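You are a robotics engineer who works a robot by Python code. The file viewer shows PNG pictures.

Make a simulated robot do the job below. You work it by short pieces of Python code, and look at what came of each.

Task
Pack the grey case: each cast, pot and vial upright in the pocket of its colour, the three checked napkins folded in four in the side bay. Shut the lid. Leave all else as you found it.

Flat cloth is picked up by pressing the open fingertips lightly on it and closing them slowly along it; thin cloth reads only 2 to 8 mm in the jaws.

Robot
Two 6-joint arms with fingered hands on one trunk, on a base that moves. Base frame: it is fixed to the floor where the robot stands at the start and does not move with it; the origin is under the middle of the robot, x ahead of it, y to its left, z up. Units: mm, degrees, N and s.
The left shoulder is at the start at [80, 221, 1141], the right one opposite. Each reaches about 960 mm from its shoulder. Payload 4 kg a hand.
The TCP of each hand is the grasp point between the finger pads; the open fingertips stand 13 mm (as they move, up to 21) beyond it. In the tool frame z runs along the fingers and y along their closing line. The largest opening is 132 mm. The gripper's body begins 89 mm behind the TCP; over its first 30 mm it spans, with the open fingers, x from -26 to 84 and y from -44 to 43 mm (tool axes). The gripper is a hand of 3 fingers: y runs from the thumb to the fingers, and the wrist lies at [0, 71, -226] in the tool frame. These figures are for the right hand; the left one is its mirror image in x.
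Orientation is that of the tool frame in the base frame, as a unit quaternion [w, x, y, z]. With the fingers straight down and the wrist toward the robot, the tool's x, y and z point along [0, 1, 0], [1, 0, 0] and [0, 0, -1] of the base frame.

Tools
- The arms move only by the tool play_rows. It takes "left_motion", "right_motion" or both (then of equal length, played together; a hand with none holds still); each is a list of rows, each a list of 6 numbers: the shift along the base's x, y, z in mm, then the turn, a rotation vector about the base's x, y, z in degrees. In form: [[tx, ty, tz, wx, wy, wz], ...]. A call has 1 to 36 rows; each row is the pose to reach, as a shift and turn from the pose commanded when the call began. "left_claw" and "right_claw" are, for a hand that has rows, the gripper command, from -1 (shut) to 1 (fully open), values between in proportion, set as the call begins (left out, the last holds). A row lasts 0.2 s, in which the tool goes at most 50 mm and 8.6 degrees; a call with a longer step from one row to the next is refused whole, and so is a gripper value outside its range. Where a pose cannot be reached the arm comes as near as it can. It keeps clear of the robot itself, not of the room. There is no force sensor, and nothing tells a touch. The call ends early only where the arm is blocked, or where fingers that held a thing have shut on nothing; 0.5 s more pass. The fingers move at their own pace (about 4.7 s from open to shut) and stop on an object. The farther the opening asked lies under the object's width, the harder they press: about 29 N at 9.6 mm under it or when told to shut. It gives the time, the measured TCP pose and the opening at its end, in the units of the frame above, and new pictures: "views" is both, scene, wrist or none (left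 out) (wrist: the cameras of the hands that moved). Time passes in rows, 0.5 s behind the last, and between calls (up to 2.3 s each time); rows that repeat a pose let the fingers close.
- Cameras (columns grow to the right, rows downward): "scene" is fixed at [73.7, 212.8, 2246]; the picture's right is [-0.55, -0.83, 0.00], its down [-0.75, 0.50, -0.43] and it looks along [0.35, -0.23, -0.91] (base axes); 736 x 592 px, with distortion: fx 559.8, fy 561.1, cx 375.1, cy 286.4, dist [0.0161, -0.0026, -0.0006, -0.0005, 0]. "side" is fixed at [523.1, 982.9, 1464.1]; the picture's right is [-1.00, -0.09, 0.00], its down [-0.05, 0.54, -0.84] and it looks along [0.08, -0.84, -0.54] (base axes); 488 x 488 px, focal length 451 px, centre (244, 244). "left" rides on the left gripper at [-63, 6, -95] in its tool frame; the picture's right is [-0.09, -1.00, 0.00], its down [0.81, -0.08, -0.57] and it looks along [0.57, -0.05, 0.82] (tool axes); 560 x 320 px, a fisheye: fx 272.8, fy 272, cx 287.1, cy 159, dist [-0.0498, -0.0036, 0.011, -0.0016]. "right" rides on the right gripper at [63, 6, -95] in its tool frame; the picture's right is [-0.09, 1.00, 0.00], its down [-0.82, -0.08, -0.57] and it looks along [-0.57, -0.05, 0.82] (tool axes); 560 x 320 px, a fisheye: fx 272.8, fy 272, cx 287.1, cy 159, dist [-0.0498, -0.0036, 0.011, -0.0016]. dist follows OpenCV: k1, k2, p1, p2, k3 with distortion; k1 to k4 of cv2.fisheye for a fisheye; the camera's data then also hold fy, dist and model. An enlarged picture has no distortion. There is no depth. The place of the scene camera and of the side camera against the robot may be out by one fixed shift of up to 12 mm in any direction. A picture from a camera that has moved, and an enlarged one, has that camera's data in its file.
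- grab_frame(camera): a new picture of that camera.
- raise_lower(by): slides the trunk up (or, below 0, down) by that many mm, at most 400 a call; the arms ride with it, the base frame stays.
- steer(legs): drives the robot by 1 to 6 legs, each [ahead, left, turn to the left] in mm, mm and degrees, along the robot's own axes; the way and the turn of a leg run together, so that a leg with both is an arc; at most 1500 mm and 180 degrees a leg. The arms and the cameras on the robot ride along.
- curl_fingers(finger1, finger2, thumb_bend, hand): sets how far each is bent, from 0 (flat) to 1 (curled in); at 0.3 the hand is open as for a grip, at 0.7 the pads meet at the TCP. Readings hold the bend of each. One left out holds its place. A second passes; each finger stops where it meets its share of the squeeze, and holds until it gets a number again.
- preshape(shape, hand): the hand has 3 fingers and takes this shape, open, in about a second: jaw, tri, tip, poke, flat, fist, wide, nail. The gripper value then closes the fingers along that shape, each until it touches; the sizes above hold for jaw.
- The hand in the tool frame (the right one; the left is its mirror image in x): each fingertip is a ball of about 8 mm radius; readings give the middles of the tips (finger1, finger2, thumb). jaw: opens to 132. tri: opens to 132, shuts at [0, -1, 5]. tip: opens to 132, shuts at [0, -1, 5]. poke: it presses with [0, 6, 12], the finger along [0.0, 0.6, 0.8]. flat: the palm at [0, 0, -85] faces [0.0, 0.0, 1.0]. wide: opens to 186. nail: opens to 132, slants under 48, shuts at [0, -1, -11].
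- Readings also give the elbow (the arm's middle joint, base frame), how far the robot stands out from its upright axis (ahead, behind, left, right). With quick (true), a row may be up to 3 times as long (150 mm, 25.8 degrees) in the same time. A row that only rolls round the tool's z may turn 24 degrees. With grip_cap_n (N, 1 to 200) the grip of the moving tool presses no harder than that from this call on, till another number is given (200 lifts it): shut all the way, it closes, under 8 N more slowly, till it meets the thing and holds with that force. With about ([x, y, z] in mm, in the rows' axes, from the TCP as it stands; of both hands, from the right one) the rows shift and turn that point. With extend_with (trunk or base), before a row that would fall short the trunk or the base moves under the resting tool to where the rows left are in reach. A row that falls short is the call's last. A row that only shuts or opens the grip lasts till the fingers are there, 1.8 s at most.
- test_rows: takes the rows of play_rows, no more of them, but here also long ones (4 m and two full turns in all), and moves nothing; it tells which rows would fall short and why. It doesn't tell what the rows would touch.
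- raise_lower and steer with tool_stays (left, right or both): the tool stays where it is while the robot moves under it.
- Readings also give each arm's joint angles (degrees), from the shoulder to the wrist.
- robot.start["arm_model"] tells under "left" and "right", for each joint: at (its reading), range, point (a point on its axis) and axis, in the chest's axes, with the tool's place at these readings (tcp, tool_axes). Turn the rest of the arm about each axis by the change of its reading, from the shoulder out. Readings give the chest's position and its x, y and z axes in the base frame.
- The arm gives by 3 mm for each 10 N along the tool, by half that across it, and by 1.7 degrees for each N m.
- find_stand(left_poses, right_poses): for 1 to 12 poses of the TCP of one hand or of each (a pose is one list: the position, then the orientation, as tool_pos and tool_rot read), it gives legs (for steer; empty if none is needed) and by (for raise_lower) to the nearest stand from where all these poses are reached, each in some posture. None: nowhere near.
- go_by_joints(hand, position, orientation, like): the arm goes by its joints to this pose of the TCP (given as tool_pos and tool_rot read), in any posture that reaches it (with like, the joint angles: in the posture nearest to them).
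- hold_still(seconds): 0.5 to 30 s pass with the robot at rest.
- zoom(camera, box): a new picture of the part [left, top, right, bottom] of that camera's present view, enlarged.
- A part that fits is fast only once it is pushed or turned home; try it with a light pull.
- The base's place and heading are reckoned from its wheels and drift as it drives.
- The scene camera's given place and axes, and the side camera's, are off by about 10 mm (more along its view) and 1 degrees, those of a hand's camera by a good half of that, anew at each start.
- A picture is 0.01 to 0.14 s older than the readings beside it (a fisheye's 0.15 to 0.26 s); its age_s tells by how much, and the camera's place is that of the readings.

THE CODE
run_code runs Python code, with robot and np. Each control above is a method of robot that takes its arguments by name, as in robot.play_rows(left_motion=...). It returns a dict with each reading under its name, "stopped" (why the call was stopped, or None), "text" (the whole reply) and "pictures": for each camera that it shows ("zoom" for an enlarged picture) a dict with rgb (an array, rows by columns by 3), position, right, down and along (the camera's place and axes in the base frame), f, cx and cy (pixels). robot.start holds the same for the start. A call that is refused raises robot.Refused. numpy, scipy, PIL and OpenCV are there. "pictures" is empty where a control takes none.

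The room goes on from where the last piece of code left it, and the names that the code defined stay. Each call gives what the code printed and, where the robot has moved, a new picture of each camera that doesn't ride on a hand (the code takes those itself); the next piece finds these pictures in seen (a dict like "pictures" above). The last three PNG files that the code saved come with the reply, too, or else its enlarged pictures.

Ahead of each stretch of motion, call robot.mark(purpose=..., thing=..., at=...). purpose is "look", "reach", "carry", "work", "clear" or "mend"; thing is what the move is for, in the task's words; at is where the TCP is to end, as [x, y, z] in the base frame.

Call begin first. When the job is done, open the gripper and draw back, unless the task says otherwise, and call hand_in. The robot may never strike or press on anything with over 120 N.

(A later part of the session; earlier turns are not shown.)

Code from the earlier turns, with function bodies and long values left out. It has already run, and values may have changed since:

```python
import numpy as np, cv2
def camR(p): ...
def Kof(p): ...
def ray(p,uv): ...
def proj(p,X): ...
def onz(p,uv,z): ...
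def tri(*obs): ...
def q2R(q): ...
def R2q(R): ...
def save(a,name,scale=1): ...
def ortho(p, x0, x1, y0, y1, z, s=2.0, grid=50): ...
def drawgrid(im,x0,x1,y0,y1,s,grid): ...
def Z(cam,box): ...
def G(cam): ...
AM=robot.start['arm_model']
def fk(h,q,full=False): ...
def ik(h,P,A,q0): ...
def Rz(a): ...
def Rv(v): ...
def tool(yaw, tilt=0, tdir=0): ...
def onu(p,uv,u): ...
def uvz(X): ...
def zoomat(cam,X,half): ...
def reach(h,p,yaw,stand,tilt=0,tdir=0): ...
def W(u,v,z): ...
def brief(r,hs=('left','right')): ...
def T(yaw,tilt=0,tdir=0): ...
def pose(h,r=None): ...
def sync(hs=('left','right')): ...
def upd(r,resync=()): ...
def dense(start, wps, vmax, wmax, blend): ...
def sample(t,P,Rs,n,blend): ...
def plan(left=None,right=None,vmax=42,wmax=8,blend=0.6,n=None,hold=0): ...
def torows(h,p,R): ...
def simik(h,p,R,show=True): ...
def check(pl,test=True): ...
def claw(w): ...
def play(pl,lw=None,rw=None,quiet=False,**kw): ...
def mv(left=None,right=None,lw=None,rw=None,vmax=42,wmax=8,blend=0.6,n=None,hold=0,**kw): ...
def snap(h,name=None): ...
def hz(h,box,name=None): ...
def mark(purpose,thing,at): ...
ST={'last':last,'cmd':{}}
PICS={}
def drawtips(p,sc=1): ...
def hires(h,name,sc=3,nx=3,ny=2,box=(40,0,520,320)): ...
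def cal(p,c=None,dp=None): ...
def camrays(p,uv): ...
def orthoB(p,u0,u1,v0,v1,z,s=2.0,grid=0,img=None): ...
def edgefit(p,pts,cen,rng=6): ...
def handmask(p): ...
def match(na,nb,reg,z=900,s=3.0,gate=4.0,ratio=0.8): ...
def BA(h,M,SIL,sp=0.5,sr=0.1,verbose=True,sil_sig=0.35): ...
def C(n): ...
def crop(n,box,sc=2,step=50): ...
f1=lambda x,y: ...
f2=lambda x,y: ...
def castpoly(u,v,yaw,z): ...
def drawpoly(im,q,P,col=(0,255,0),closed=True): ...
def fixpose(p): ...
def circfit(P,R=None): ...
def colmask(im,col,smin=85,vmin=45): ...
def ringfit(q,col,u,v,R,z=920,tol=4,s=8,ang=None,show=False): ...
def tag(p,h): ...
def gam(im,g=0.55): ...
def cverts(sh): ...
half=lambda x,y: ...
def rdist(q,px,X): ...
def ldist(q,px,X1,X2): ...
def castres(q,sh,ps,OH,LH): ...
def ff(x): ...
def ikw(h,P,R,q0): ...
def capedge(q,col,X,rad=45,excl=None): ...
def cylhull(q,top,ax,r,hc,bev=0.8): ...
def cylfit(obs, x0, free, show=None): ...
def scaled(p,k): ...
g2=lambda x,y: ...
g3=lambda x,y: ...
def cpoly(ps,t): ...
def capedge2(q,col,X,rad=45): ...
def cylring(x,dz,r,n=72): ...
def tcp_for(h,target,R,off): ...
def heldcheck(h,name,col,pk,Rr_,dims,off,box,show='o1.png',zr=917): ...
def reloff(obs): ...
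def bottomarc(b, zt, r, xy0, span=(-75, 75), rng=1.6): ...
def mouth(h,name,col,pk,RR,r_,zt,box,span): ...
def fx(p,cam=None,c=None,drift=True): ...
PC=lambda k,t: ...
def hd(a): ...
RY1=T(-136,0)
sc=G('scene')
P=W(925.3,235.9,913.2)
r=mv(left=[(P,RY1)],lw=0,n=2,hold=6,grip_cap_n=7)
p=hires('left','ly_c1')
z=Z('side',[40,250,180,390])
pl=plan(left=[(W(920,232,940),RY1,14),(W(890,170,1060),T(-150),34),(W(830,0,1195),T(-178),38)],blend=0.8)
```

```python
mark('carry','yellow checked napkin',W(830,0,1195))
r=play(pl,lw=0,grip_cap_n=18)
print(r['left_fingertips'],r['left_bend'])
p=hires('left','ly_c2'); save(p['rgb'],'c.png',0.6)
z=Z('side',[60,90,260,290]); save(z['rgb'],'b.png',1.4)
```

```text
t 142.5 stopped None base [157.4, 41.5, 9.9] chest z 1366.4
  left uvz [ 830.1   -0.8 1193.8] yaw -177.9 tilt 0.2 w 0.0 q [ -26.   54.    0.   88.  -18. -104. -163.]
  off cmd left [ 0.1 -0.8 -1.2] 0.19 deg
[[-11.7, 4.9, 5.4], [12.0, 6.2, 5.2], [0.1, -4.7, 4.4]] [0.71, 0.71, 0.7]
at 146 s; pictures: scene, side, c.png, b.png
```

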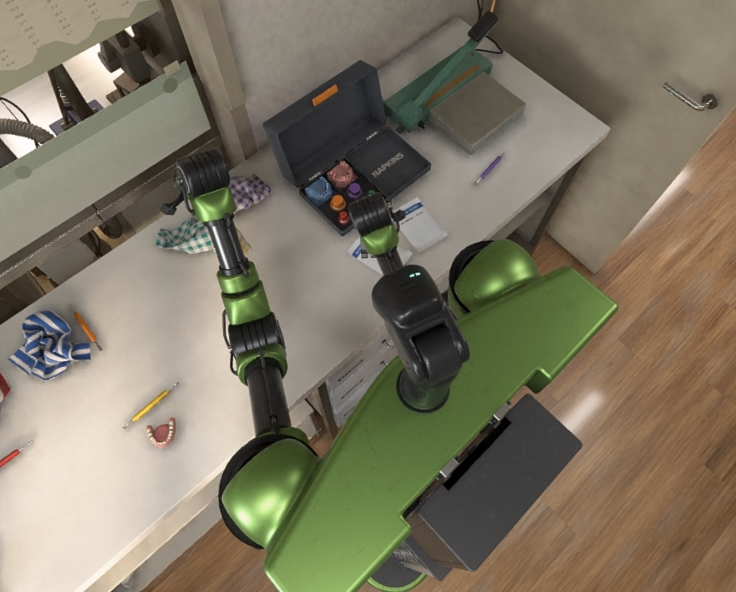

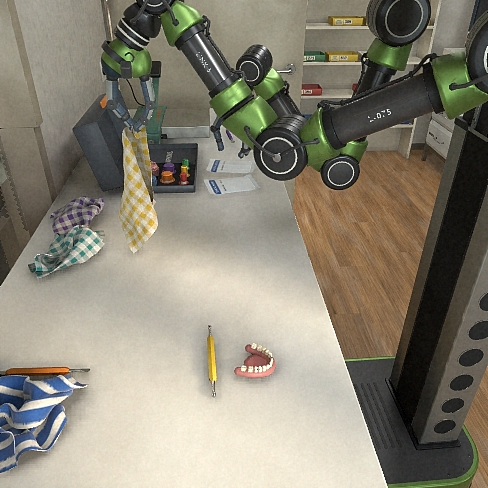

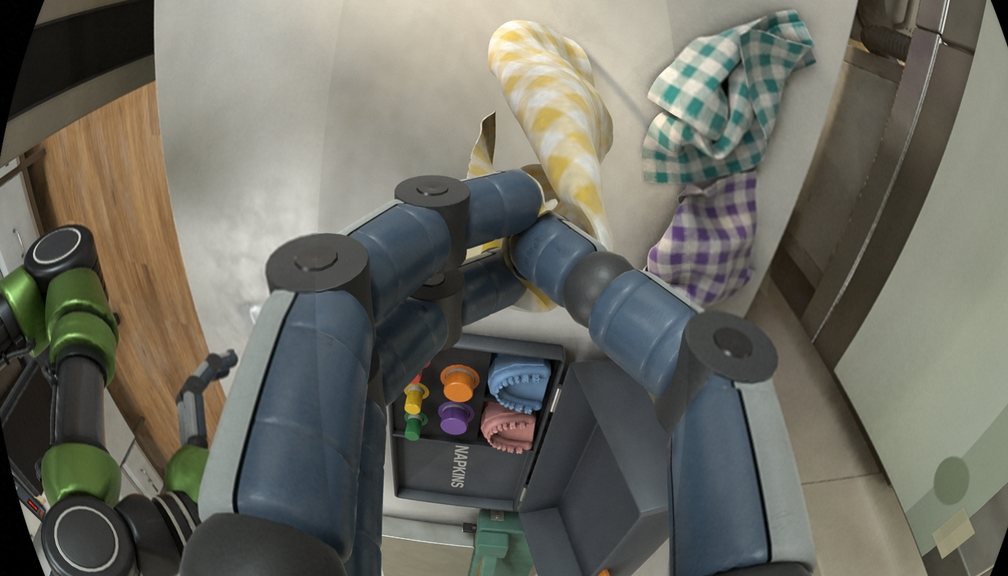

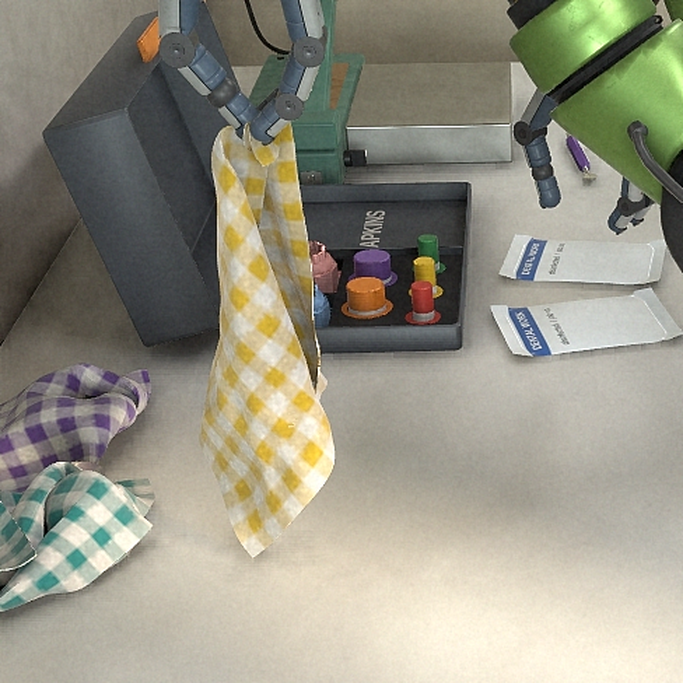

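```python
p=hires('right','ry_h1',box=(0,0,560,320)); save(p['rgb'],'c.png',0.8)
z=Z('scene',[170,170,290,270]); save(z['rgb'],'a.png',1.2)
z=hz('left',[220,0,380,160],'ly_h1'); save(z['rgb'],'b.png',1.5)
```

```text
at 146 s; pictures: c.png, a.png, b.png
```

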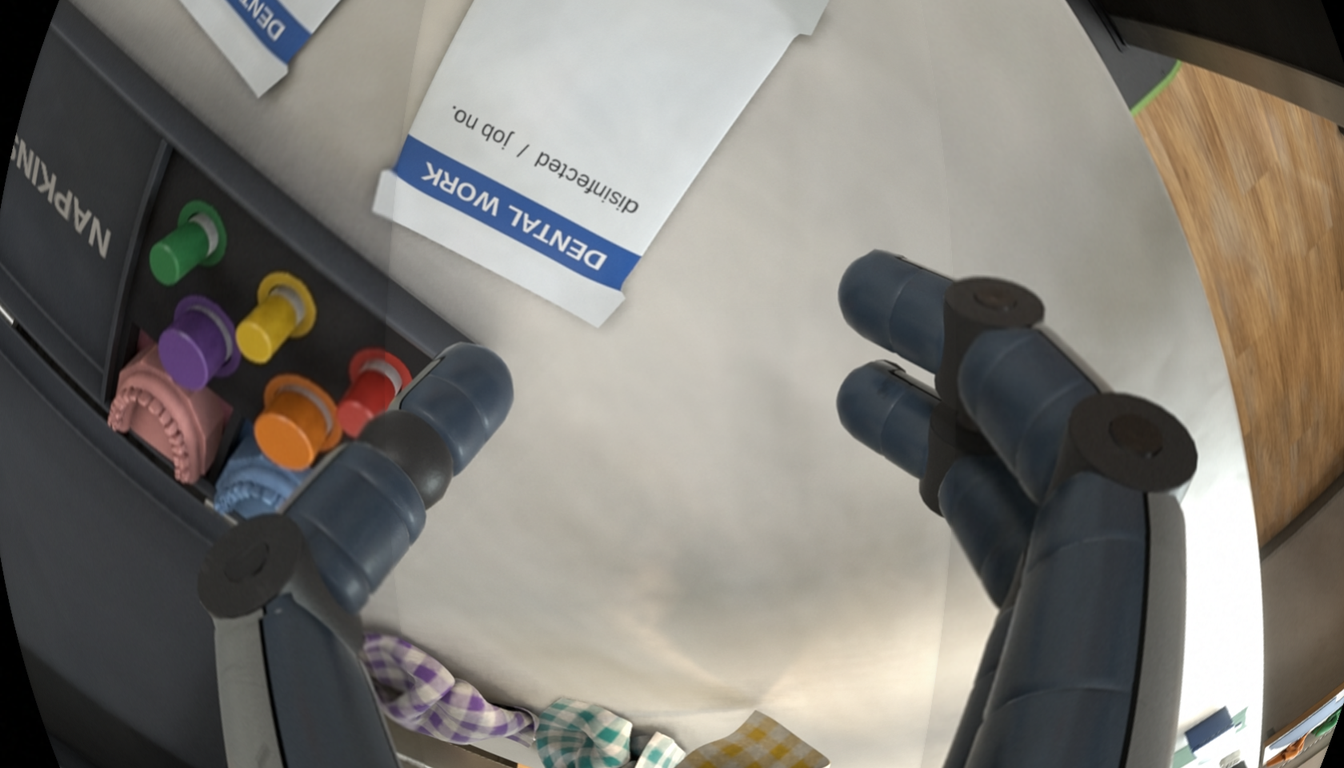

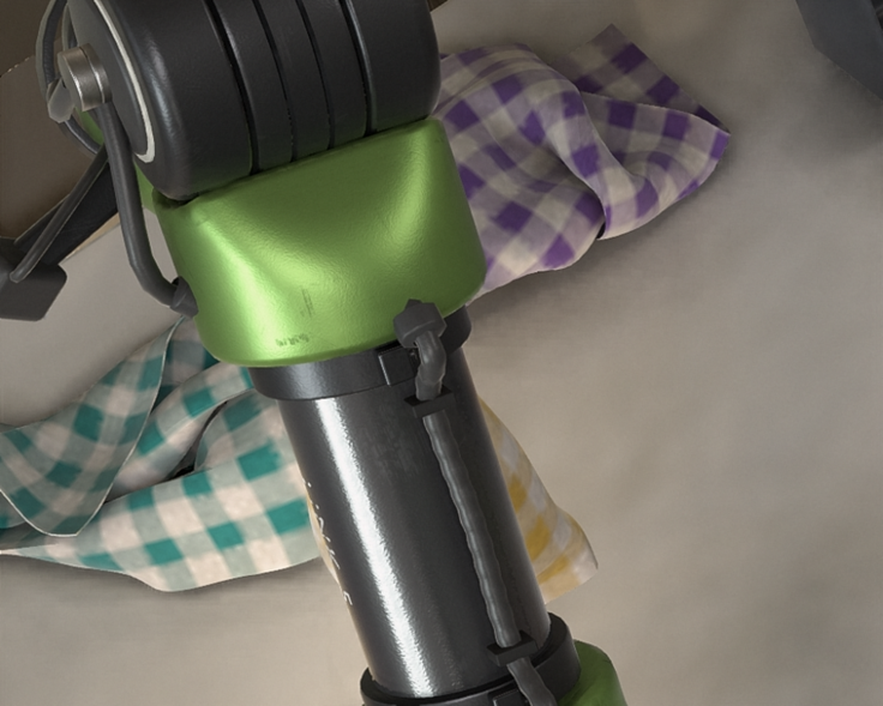

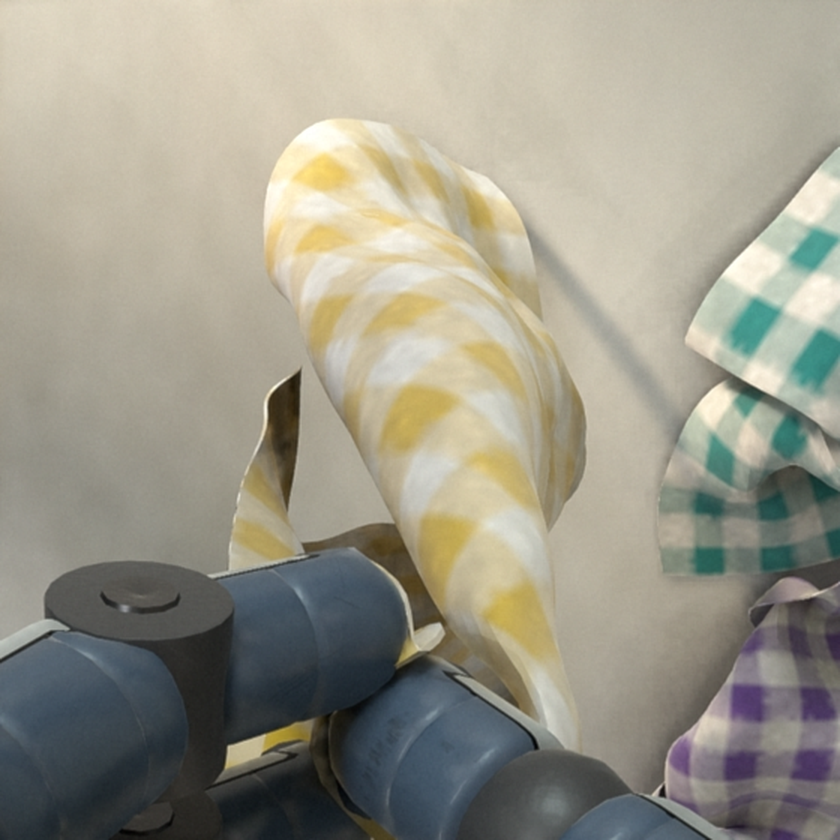

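```python
zs=Z('side',[100,175,182,257]); save(zs['rgb'],'a.png',1.8)
zs2=Z('side',[100,115,182,197]); save(zs2['rgb'],'b.png',1.8)
zl=hz('left',[245,45,305,105],'ly_h2'); save(zl['rgb'],'c.png',1.5)
```

```text
at 146 s; pictures: a.png, b.png, c.png
```

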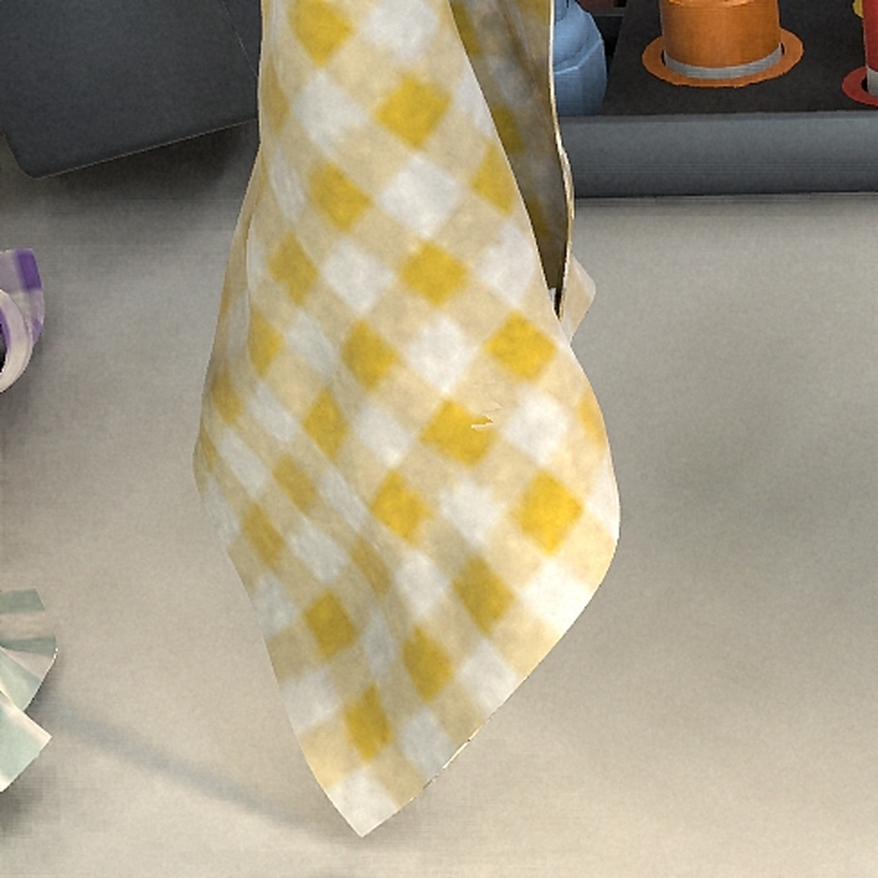

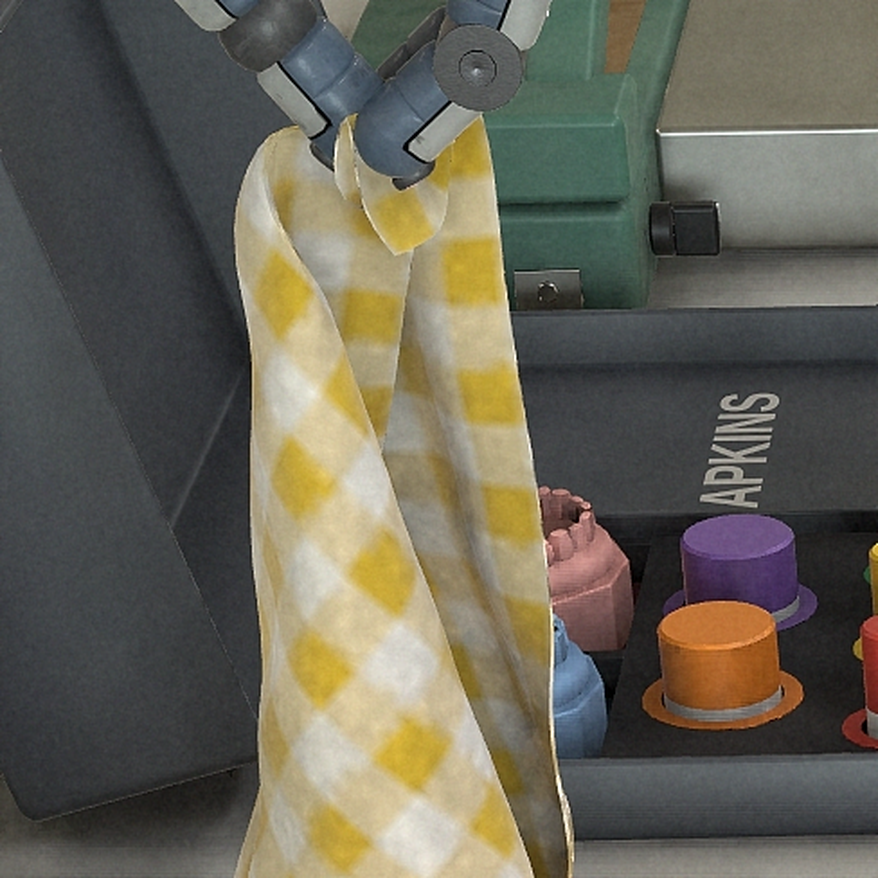

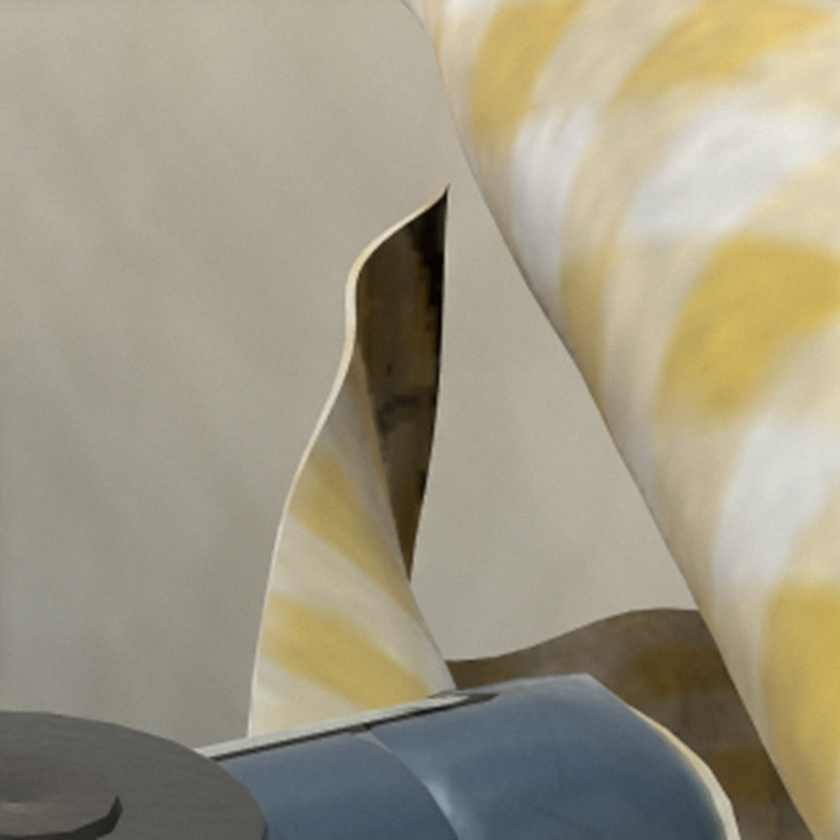

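```python
ql=cal(zl); qs=fx(zs,'side'); qs2=fx(zs2,'side')
# edge polyline in side views, and in left view
El=np.array([(447,187),(400,222),(365,252),(350,290),(348,350),(320,425),(285,505),(262,620),(250,735)])/1.5
Es=np.array([(556,330),(562,290),(570,240),(568,185),(556,130),(551,60),(552,0)])/1.8
Es2=np.array([(550,640),(540,520),(520,400),(503,290),(490,160),(484,118)])/1.8
def dens(P,n=40): return np.vstack([a+(b-a)*t for a,b in zip(P[:-1],P[1:]) for t in np.linspace(0,1,n)])
for e in El:
    best=min(((max(tri((ql,e),(q,s))[1]),tuple(np.round(s)),tri((ql,e),(q,s))[0]) for q,E in((qs,Es),(qs2,Es2)) for s in dens(E,12)),key=lambda a:a[0])
    print(np.round(e),round(best[0],1),best[1],uvz(best[2]))
# bottom tip
print('tip Y3 at z 905/915',uvz(onz(qs,(362/1.8,836/1.8),905)),uvz(onz(qs,(362/1.8,836/1.8),915)))
import shutil; print(shutil.which('gcc'),shutil.which('cc'))
try:
    import numba; print('numba')
except Exception as e: print(e)
```

```text
[298. 125.] 1.9 (np.float64(309.0), np.float64(183.0)) [ 816.6   -9.4 1004.7]
[267. 148.] 0.0 (np.float64(309.0), np.float64(179.0)) [ 814.7  -12.6 1005. ]
[243. 168.] 0.0 (np.float64(313.0), np.float64(154.0)) [ 812.1  -12.8 1015.6]
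[233. 193.] 0.0 (np.float64(315.0), np.float64(141.0)) [ 811.2  -15.1 1019.6]
[232. 233.] 0.1 (np.float64(316.0), np.float64(138.0)) [ 811.6  -20.6 1018. ]
[213. 283.] 0.0 (np.float64(308.0), np.float64(65.0)) [ 810.7  -17.4 1049.5]
[190. 337.] 0.1 (np.float64(306.0), np.float64(15.0)) [ 809.3  -17.2 1069.4]
[175. 413.] 0.1 (np.float64(304.0), np.float64(331.0)) [ 809.1  -20.5 1083.9]
[167. 490.] 0.1 (np.float64(302.0), np.float64(307.0)) [ 809.4  -26.  1091.1]
tip Y3 at z 905/915 [863.   26.2 905. ] [859.7  41.7 915. ]
None None
No module named 'numba'
at 146 s; pictures: none, as the robot has not moved
```

```python
q=cal(PICS['ly_h1'])
im=orthoB(q,760,920,-90,90,1000,5,grid=20); save(im,'a.png',1)
# side silhouettes
for nm,pt in dict(bulge_near=(620,530),bulge_near2=(600,400),far=(195,465),edge1=(480,730),y4glitch=(485,420)).items():
    print(nm,[uvz(onz(qs,np.array(pt)/1.8,z)).tolist() for z in (950,980,1010)])
```

```text
bulge_near [[808.0671279729552, -21.262083502812697, 950.0], [800.6902313268407, 31.749159519977187, 980.0], [793.3133346807261, 84.76040254276695, 1010.0]]
bulge_near2 [[817.4351390203964, -81.24046404003153, 950.0], [809.5172025049003, -24.76523116846477, 980.0], [801.5992659894043, 31.710001703101966, 1010.0]]
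far [[904.1151168554485, -57.90520741727482, 950.0], [891.1910671267672, -2.7776783572451644, 980.0], [878.2670173980858, 52.34985070278435, 1010.0]]
edge1 [[829.5785035918663, 58.25826154975856, 950.0], [820.9592395108574, 106.67688860716017, 980.0], [812.3399754298487, 155.09551566456201, 1010.0]]
y4glitch [[842.387956775901, -73.76968359657374, 950.0], [833.0288958647602, -17.725917986823248, 980.0], [823.6698349536196, 38.31784762292684, 1010.0]]
at 146 s; pictures: a.png
```

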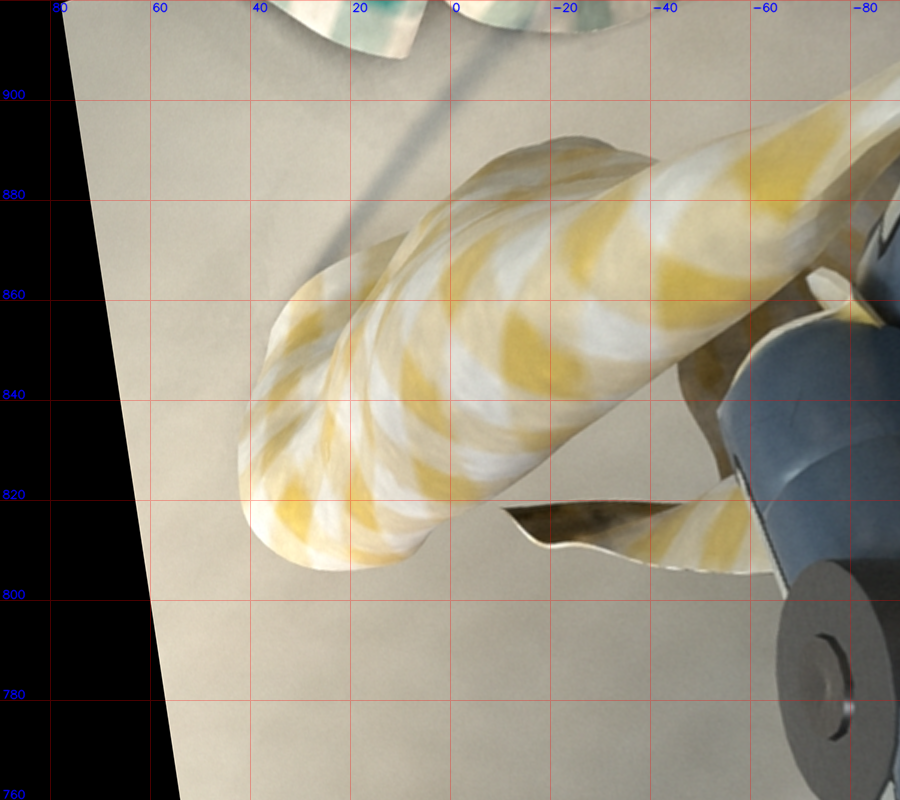

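```python
pl=plan(left=[(W(850,-5,1208),T(-135)),(W(850,-10,1200),T(-92)),(W(800,-10,1165),T(-90),24),(W(690,-10,1100),T(-90),24)],blend=0.8)
check(pl)
print(AM['left']['range'],AM['right']['range'])
```

```text
left rows 19 maxerr 142 at 18 min [ -34.   55.    0.    2.  -47. -115. -157.] max [ -26.   93.    0.   85.  -23. -105.  -67.] end [ -34.   82.    0.    2.  -35. -115.  -67.]
left hand would fall short: row 7, 8, 9, 10, 11, 12, 13, 14, 15, 16, 17, 18, 19 (row 7: joint 5 at its end (1 is at the shoulder); short by 1.0 mm and 3.0 degrees; no clear posture reaches the last pose from here; it does with the base -141.0 mm ahead and -141.0 to the left and the trunk moved by 150.0; with extend_with the robot looks for a place from which the rows are in reach)
left fingertips at the last pose, as now bent (base frame): [[671.0, 95.0, 1094.0], [695.0, 98.0, 1093.0], [681.0, 106.0, 1094.0]]
[[-107.0, 107.0], [-66.0, 124.0], [0.0, 0.0], [2.0, 147.0], [-164.0, 164.0], [-115.0, 115.0], [-172.0, 172.0]] [[-107.0, 107.0], [-66.0, 124.0], [0.0, 0.0], [2.0, 147.0], [-164.0, 164.0], [-115.0, 115.0], [-172.0, 172.0]]
at 146 s; pictures: scene, side
```

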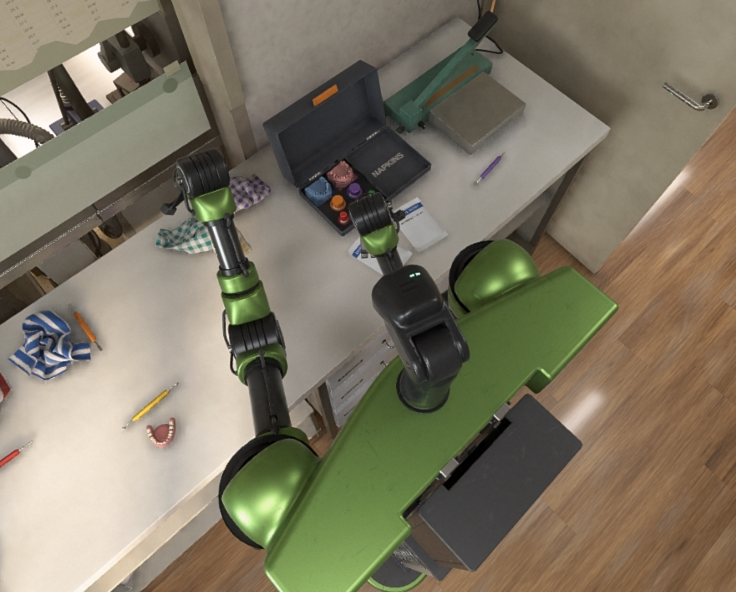

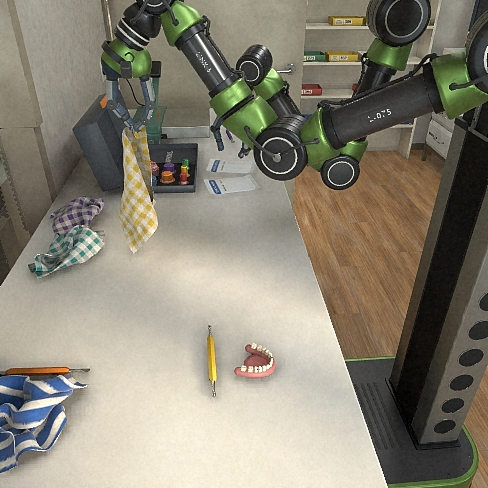

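```python
for ps,tl in ((-120,0),(-115,0),(-110,8)):
    th=ps+178; d1=90+th
    P0=np.array([845,-5]); e=hd(0)
    c,s=np.cos(np.radians(d1)),np.sin(np.radians(d1))
    w=[(W(842,-5,1204),T(-150,tl/2,-20)),(W(845,-5,1196),T(ps-4,tl,-20)),(W(845+55*c,-5+55*s,1165),T(ps,tl,-20),24),(W(845+160*c,-5+160*s,1100),T(ps,tl,-20),24)]
    pl=plan(left=w,blend=0.8); print(ps,tl,uvz(w[-1][0])); check(pl)
```

```text
-120 0 [ 709.3   79.8 1100. ]
left rows 15 maxerr 58 at 14 min [ -29.   30.    0.   70.  -51. -115. -157.] max [ -26.   61.    0.  109.  -23. -105. -123.] end [ -28.   30.    0.  109.  -51. -115. -128.]
left hand would fall short: row 7, 8, 9, 10, 11, 12, 13, 14, 15 (row 7: joint 5 at its end (1 is at the shoulder); short by 3.0 mm and 2.0 degrees; the last pose is in reach with the trunk moved by 150.0 mm; with extend_with the robot looks for a place from which the rows are in reach)
left fingertips at the last pose, as now bent (base frame): [[674.0, 193.0, 1094.0], [696.0, 183.0, 1093.0], [688.0, 198.0, 1094.0]]
-115 0 [ 702.4   67.6 1100. ]
left rows 16 maxerr 74 at 15 min [ -29.   29.    0.   65.  -53. -115. -158.] max [ -26.   63.    0.  108.  -23. -105. -118.] end [ -29.   29.    0.  108.  -53. -115. -124.]
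left hand would fall short: row 8, 9, 10, 11, 12, 13, 14, 15, 16 (row 8: joint 5 at its end (1 is at the shoulder); short by 10.0 mm and 7.0 degrees; the last pose is in reach with the trunk moved by 150.0 mm; with extend_with the robot looks for a place from which the rows are in reach)
left fingertips at the last pose, as now bent (base frame): [[669.0, 179.0, 1094.0], [692.0, 171.0, 1093.0], [683.0, 185.0, 1094.0]]
-110 8 [ 696.7   54.9 1100. ]
left rows 16 maxerr 70 at 15 min [ -31.   26.    0.   75.  -53. -115. -157.] max [ -26.   59.    0.  113.  -23. -104. -113.] end [ -31.   26.    0.  113.  -53. -115. -115.]
left hand would fall short: row 8, 9, 10, 11, 12, 13, 14, 15, 16 (row 8: joint 5 at its end (1 is at the shoulder); short by 5.0 mm and 6.0 degrees; the last pose is in reach with the trunk moved by 150.0 mm; with extend_with the robot looks for a place from which the rows are in reach)
left fingertips at the last pose, as now bent (base frame): [[666.0, 164.0, 1093.0], [690.0, 158.0, 1095.0], [680.0, 171.0, 1094.0]]
at 146 s; pictures: scene, side
```

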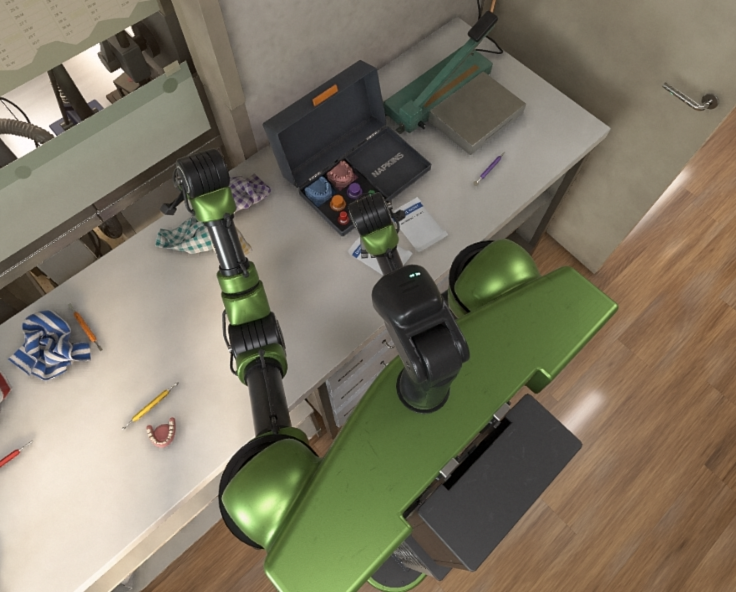

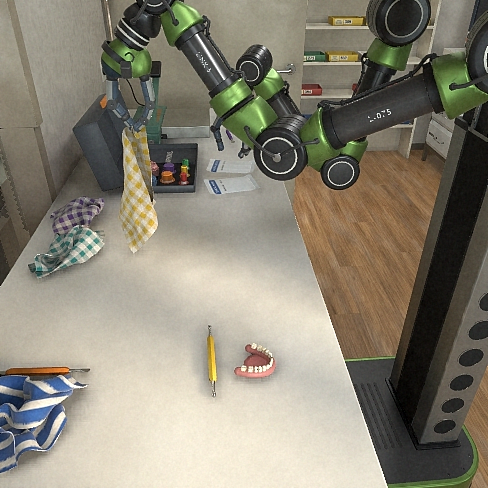

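```python
def ikd(h,P,R,dz=0,q0=None):
    r=ST['last']; C_=np.array(r['chest axes']).T
    q0=r[h+'_joint angles'] if q0 is None else q0
    return ik(h,C_.T@(P-np.array(r['chest position'])-[0,0,dz]),C_.T@R,q0)
for dz in (0,90,150):
    print('dz',dz)
    for z in (915,1030,1140):
        print('  z',z,[ (u,int(ikd('left',W(u,110,z),T(-175),dz)[1]),np.round(ikd('left',W(u,110,z),T(-175),dz)[0][[3,5,6]]).astype(int).tolist()) for u in (580,660,760,860,940)])
    for nm,h,P,R in [('bay','right',W(820,-542,930),T(140)),('teal','left',W(950,-10,915),T(-160)),('tealR','right',W(990,-75,915),T(150)),('pur','right',W(1060,-60,915),T(150,20,0)),('turn90','left',W(845,-5,1196),T(-95)),('turn90b','left',W(690,-5,1100),T(-95))]:
        q,e=ikd(h,P,R,dz); print('   ',nm,int(e),np.round(q))
```

```text
dz 0
  z 915 [(580, 0, [130, -87, -154]), (660, 0, [118, -85, -158]), (760, 0, [101, -80, -160]), (860, 0, [78, -71, -161]), (940, 0, [52, -60, -160])]
  z 1030 [(580, 0, [140, -108, -162]), (660, 0, [128, -104, -164]), (760, 0, [109, -96, -165]), (860, 0, [87, -86, -165]), (940, 0, [64, -75, -164])]
  z 1140 [(580, 52, [145, -115, -167]), (660, 26, [131, -115, -169]), (760, 0, [112, -111, -168]), (860, 0, [90, -99, -167]), (940, 0, [67, -87, -166])]
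    bay 0 [  30.   37.    0.   70.   -7.  -68. -169.]
    teal 7 [ -24.   66.    0.   12.  -34.  -51. -122.]
    tealR 11 [ -13.   66.    0.   12.  -34.  -51. -121.]
    pur 22 [-14.  63.   0.  12. -57. -36. -96.]
    turn90 35 [ -28.   93.    0.    2.  -39. -112.  -77.]
    turn90b 144 [ -35.   32.    0.   98.  -55. -115. -102.]
dz 90
  z 915 [(580, 0, [118, -72, -148]), (660, 0, [107, -70, -153]), (760, 0, [90, -66, -157]), (860, 0, [66, -57, -158]), (940, 0, [29, -42, -154])]
  z 1030 [(580, 0, [133, -91, -155]), (660, 0, [121, -89, -159]), (760, 0, [103, -83, -161]), (860, 0, [81, -75, -162]), (940, 0, [56, -63, -161])]
  z 1140 [(580, 0, [141, -112, -163]), (660, 0, [129, -107, -165]), (760, 0, [110, -99, -165]), (860, 0, [88, -89, -165]), (940, 0, [65, -78, -164])]
    bay 0 [  30.   36.    0.   58.   -8.  -54. -167.]
    teal 35 [ -23.   59.    0.   12.  -39.  -43. -115.]
    tealR 39 [ -13.   59.    0.   12.  -39.  -43. -114.]
    pur 56 [-14.  57.   0.  12. -67. -31. -83.]
    turn90 34 [ -28.   73.    0.   29.  -41. -115.  -82.]
    turn90b 104 [ -34.   27.    0.   91.  -46. -115.  -91.]
dz 150
  z 915 [(580, 0, [109, -62, -144]), (660, 0, [98, -61, -150]), (760, 0, [80, -56, -154]), (860, 0, [53, -47, -154]), (940, 18, [12, -27, -145])]
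  z 1030 [(580, 0, [126, -81, -151]), (660, 0, [114, -79, -156]), (760, 0, [97, -74, -159]), (860, 0, [74, -66, -160]), (940, 0, [46, -54, -159])]
  z 1140 [(580, 0, [137, -101, -159]), (660, 0, [125, -97, -161]), (760, 0, [107, -91, -163]), (860, 0, [85, -81, -164]), (940, 0, [61, -70, -163])]
    bay 0 [  30.   38.    0.   43.  -10.  -42. -164.]
    teal 59 [ -23.   55.    0.   12.  -43.  -38. -109.]
    tealR 62 [ -13.   55.    0.   12.  -43.  -38. -109.]
    pur 84 [-13.  53.   0.  12. -75. -28. -75.]
    turn90 17 [ -28.   61.    0.   43.  -41. -115.  -83.]
    turn90b 73 [ -34.   26.    0.   86.  -43. -115.  -84.]
at 146 s; pictures: none, as the robot has not moved
```

```python
for ps,tl,td in ((-128,0,0),(-125,10,-40),(-120,12,-60),(-120,15,-30)):
    th=ps+178; d1=90+th
    c,s=np.cos(np.radians(d1)),np.sin(np.radians(d1)); u0,v0=872,-75
    w=[(W(858,-45,1204),T(-150,tl/2,td)),(W(u0,v0,1196),T(ps-4,tl,td)),(W(u0+55*c,v0+55*s,1165),T(ps,tl,td),24),(W(u0+150*c,v0+150*s,1100),T(ps,tl,td),24)]
    pl=plan(left=w,blend=0.8); print(ps,tl,td,uvz(w[-1][0])); o=simik('left',*pl['left']); print(np.round(o[:,5]),np.round(o[:,7]))
```

```text
-128 0 0 [ 757.1   21.4 1100. ]
left rows 14 maxerr 21 at 13 min [ -33.   40.    0.   53.  -46. -115. -157.] max [ -27.   69.    0.   94.  -23. -104. -119.] end [ -31.   40.    0.   94.  -46. -115. -127.]
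[-104. -104. -104. -105. -106. -107. -110. -112. -114. -115. -115. -115. -115. -115.] [ 0.  0.  0.  0.  0.  0.  0.  0.  0.  5. 11. 16. 19. 21.]
-125 10 -40 [ 752.2   15.3 1100. ]
left rows 14 maxerr 12 at 13 min [ -32.   36.    0.   66.  -44. -115. -156.] max [ -27.   63.    0.  103.  -22. -103. -114.] end [ -31.   36.    0.  103.  -44. -115. -119.]
[-103. -103. -103. -104. -105. -107. -109. -111. -113. -115. -115. -115. -115. -115.] [ 0.  0.  0.  0.  0.  0.  0.  0.  0.  0.  4.  8. 10. 12.]
-120 12 -60 [ 744.8    4.5 1100. ]
left rows 15 maxerr 35 at 14 min [ -31.   35.    0.   65.  -40. -115. -156.] max [ -27.   64.    0.  102.  -22. -104. -109.] end [ -30.   35.    0.  102.  -40. -115. -113.]
[-104. -104. -104. -105. -106. -108. -110. -112. -115. -115. -115. -115. -115. -115. -115.] [ 0.  0.  0.  0.  0.  0.  0.  0.  0. 12. 20. 26. 30. 33. 35.]
-120 15 -30 [ 744.8    4.5 1100. ]
left rows 15 maxerr 12 at 14 min [ -33.   34.    0.   70.  -47. -115. -156.] max [ -27.   61.    0.  106.  -22. -102. -109.] end [ -33.   34.    0.  106.  -47. -115. -113.]
[-103. -103. -102. -103. -104. -105. -107. -109. -112. -114. -115. -115. -115. -115. -115.] [ 0.  0.  0.  0.  0.  0.  0.  0.  0.  0.  0.  5.  8. 11. 12.]
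at 146 s; pictures: none, as the robot has not moved
```

```python
mark('carry','yellow checked napkin',W(830,0,1195))
r=robot.raise_lower(by=100,tool_stays='both'); upd(r,resync=('left','right')); brief(r)
for ps,tl,td in ((-120,0,0),(-115,6,-20),(-110,10,-10)):
    th=ps+178; d1=90+th
    c,s=np.cos(np.radians(d1)),np.sin(np.radians(d1)); u0,v0=868,-55
    w=[(W(856,-35,1204),T(-150,tl/2,td)),(W(u0,v0,1196),T(ps-4,tl,td)),(W(u0+55*c,v0+55*s,1165),T(ps,tl,td),24),(W(u0+150*c,v0+150*s,1104),T(ps,tl,td),24)]
    pl=plan(left=w,blend=0.8); print(ps,tl,td,uvz(w[-1][0])); o=simik('left',*pl['left']); print(np.round(o[:,5]),np.round(o[:,7]))
```

```text
t 148.1 stopped None base [157.4, 41.5, 9.9] chest z 1466.8
  left uvz [ 830.4   -0.9 1193.9] yaw -177.9 tilt 0.1 w 0.0 q [ -26.   44.    0.   88.  -17.  -95. -160.]
  right uvz [ 622.1 -281.4 1029.5] yaw 139.7 tilt 0.4 w 59.5 q [   6.   -3.    0.  128.  -21.  -91. -152.]
-120 0 0 [ 740.8   24.5 1104. ]
left rows 15 maxerr 4 at 14 min [ -32.   32.    0.   55.  -45. -115. -153.] max [ -27.   60.    0.   92.  -22.  -95. -108.] end [ -31.   32.    0.   92.  -45. -115. -113.]
[ -95.  -96.  -97.  -99. -101. -103. -105. -108. -110. -112. -114. -114. -115. -115. -115.] [0. 0. 0. 0. 0. 0. 0. 0. 0. 0. 0. 0. 0. 3. 4.]
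-115 6 -20 [ 734.3   13.1 1104. ]
left rows 15 maxerr 7 at 14 min [ -33.   29.    0.   61.  -47. -115. -152.] max [ -27.   57.    0.   96.  -22.  -95. -103.] end [ -33.   29.    0.   96.  -47. -115. -105.]
[ -95.  -95.  -96.  -98. -100. -103. -105. -108. -110. -112. -114. -115. -115. -115. -115.] [0. 0. 0. 0. 0. 0. 0. 0. 0. 0. 0. 0. 3. 6. 7.]
-110 10 -10 [ 728.9    1.2 1104. ]
left rows 16 maxerr 14 at 15 min [ -35.   28.    0.   63.  -49. -115. -153.] max [-27.  55.   0.  97. -22. -94. -97.] end [ -35.   28.    0.   97.  -49. -115.  -98.]
[ -94.  -95.  -95.  -97.  -99. -101. -104. -107. -109. -112. -114. -115. -115. -115. -115. -115.] [ 0.  0.  0.  0.  0.  0.  0.  0.  0.  0.  0.  0.  5.  9. 12. 14.]
at 148 s; pictures: scene, side
```

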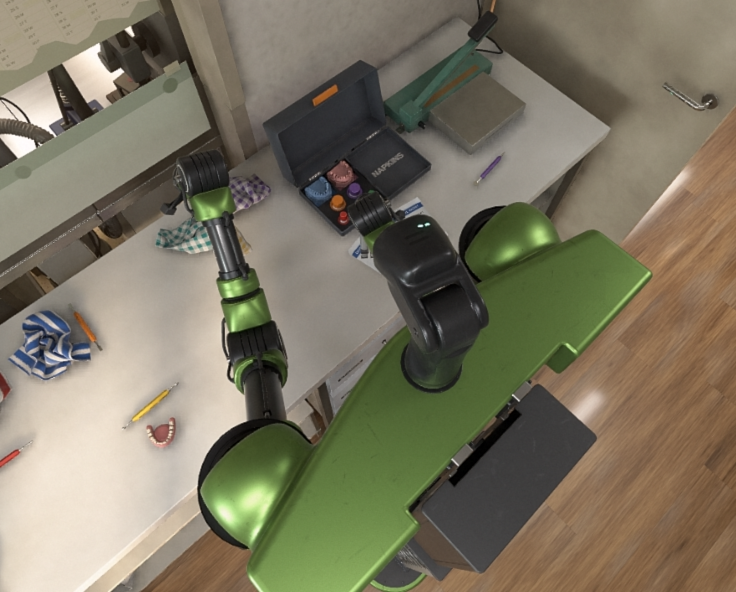

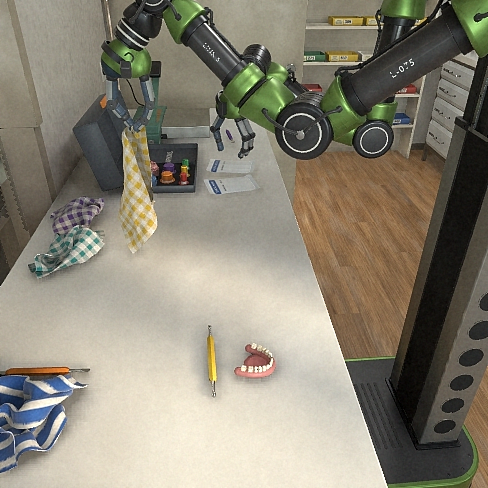

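```python
ps,tl,td=-122,6,-25
d1=90+ps+178; c,s=np.cos(np.radians(d1)),np.sin(np.radians(d1)); u0,v0=868,-60
w=[(W(856,-38,1204),T(-150,tl/2,td)),(W(u0,v0,1196),T(ps-4,tl,td)),(W(u0+55*c,v0+55*s,1165),T(ps,tl,td),24),(W(u0+150*c,v0+150*s,1104),T(ps,tl,td),24)]
pl=plan(left=w,blend=0.8); check(pl)
mark('work','yellow checked napkin',w[-1][0])
r=play(pl)
p=hires('left','ly_d1'); save(p['rgb'],'c.png',0.6)
z=Z('side',[100,130,260,290]); save(z['rgb'],'b.png',1.6)
```

```text
left rows 14 maxerr 0 at 9 min [ -32.   29.    0.   64.  -44. -112. -152.] max [ -27.   55.    0.   97.  -22.  -95. -108.] end [ -31.   29.    0.   97.  -44. -112. -111.]
every row is in reach
left fingertips at the last pose, as now bent (base frame): [[717.0, 144.0, 1098.0], [738.0, 134.0, 1099.0], [732.0, 149.0, 1099.0]]
t 151.6 stopped None base [157.4, 41.5, 9.9] chest z 1466.8
  left uvz [ 742.9   24.4 1104.3] yaw -122.2 tilt 6.1 w 0.0 q [ -32.   29.    0.   98.  -45. -112. -112.]
  off cmd left [-0.7  0.5  0.3] 0.32 deg
at 152 s; pictures: scene, side, c.png, b.png
```

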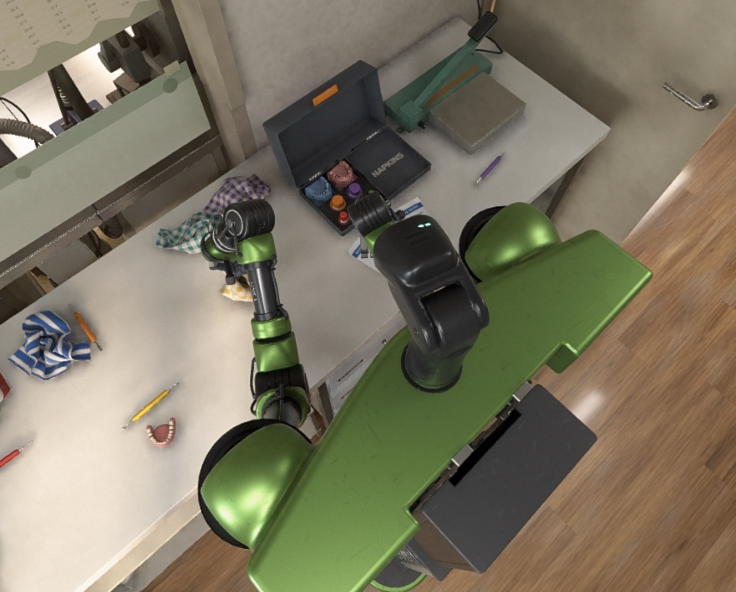

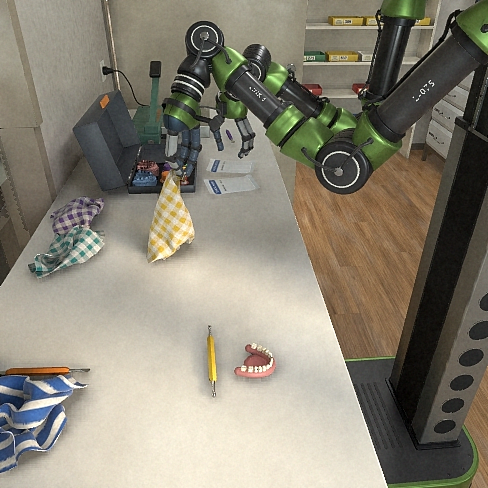

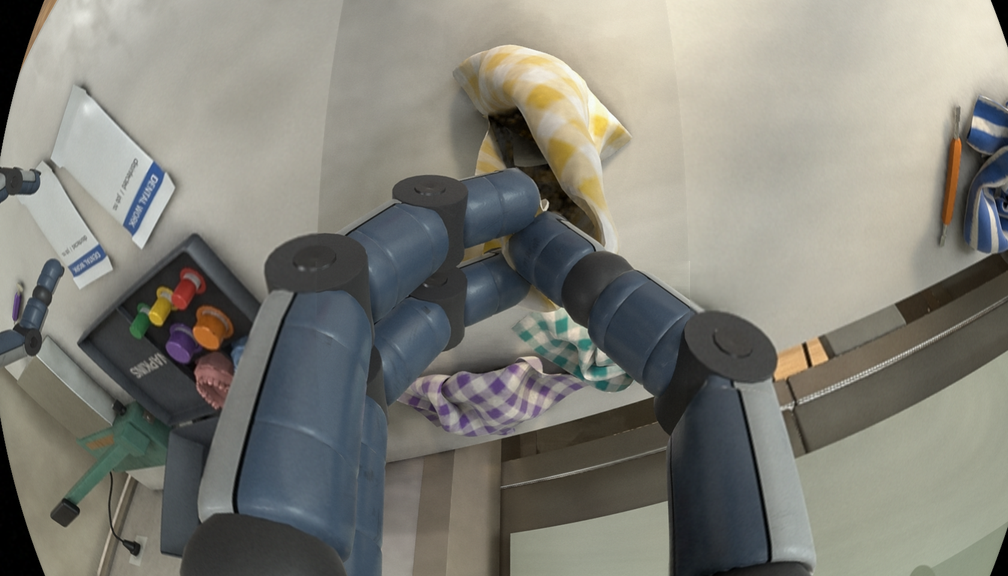

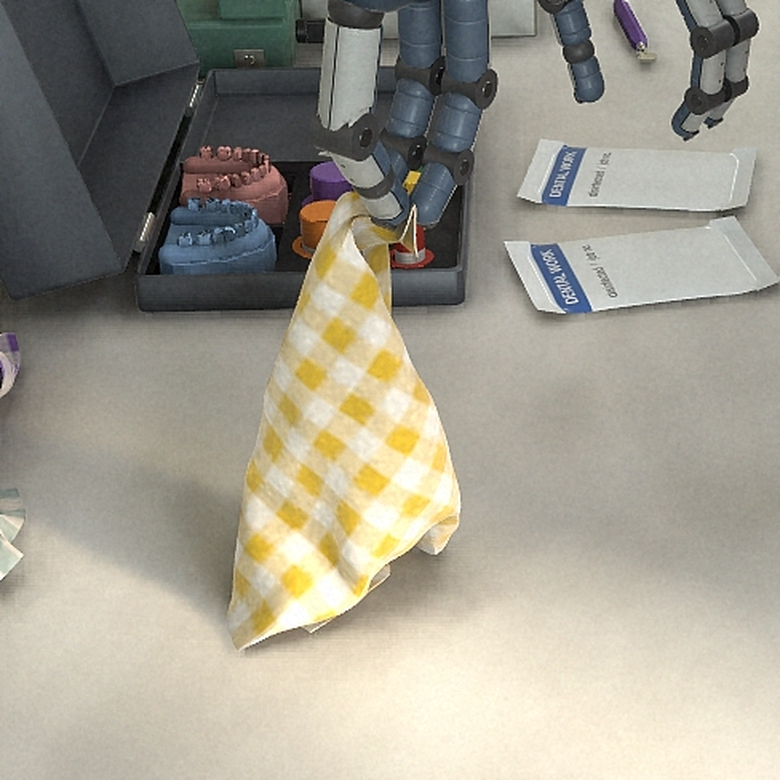

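```python
zl=hz('left',[235,10,365,140],'ly_d1z'); save(gam(zl['rgb'],0.7),'a.png',1.6)
im=orthoB(cal(PICS['ly_d1z']),660,860,-80,120,915,4,grid=20); save(im,'b.png',1)
p=hires('right','ry_d1',box=(140,160,560,320),ny=1); save(p['rgb'][480:,500:1500],'c.png',1.2)
```

```text
at 152 s; pictures: a.png, b.png, c.png
```

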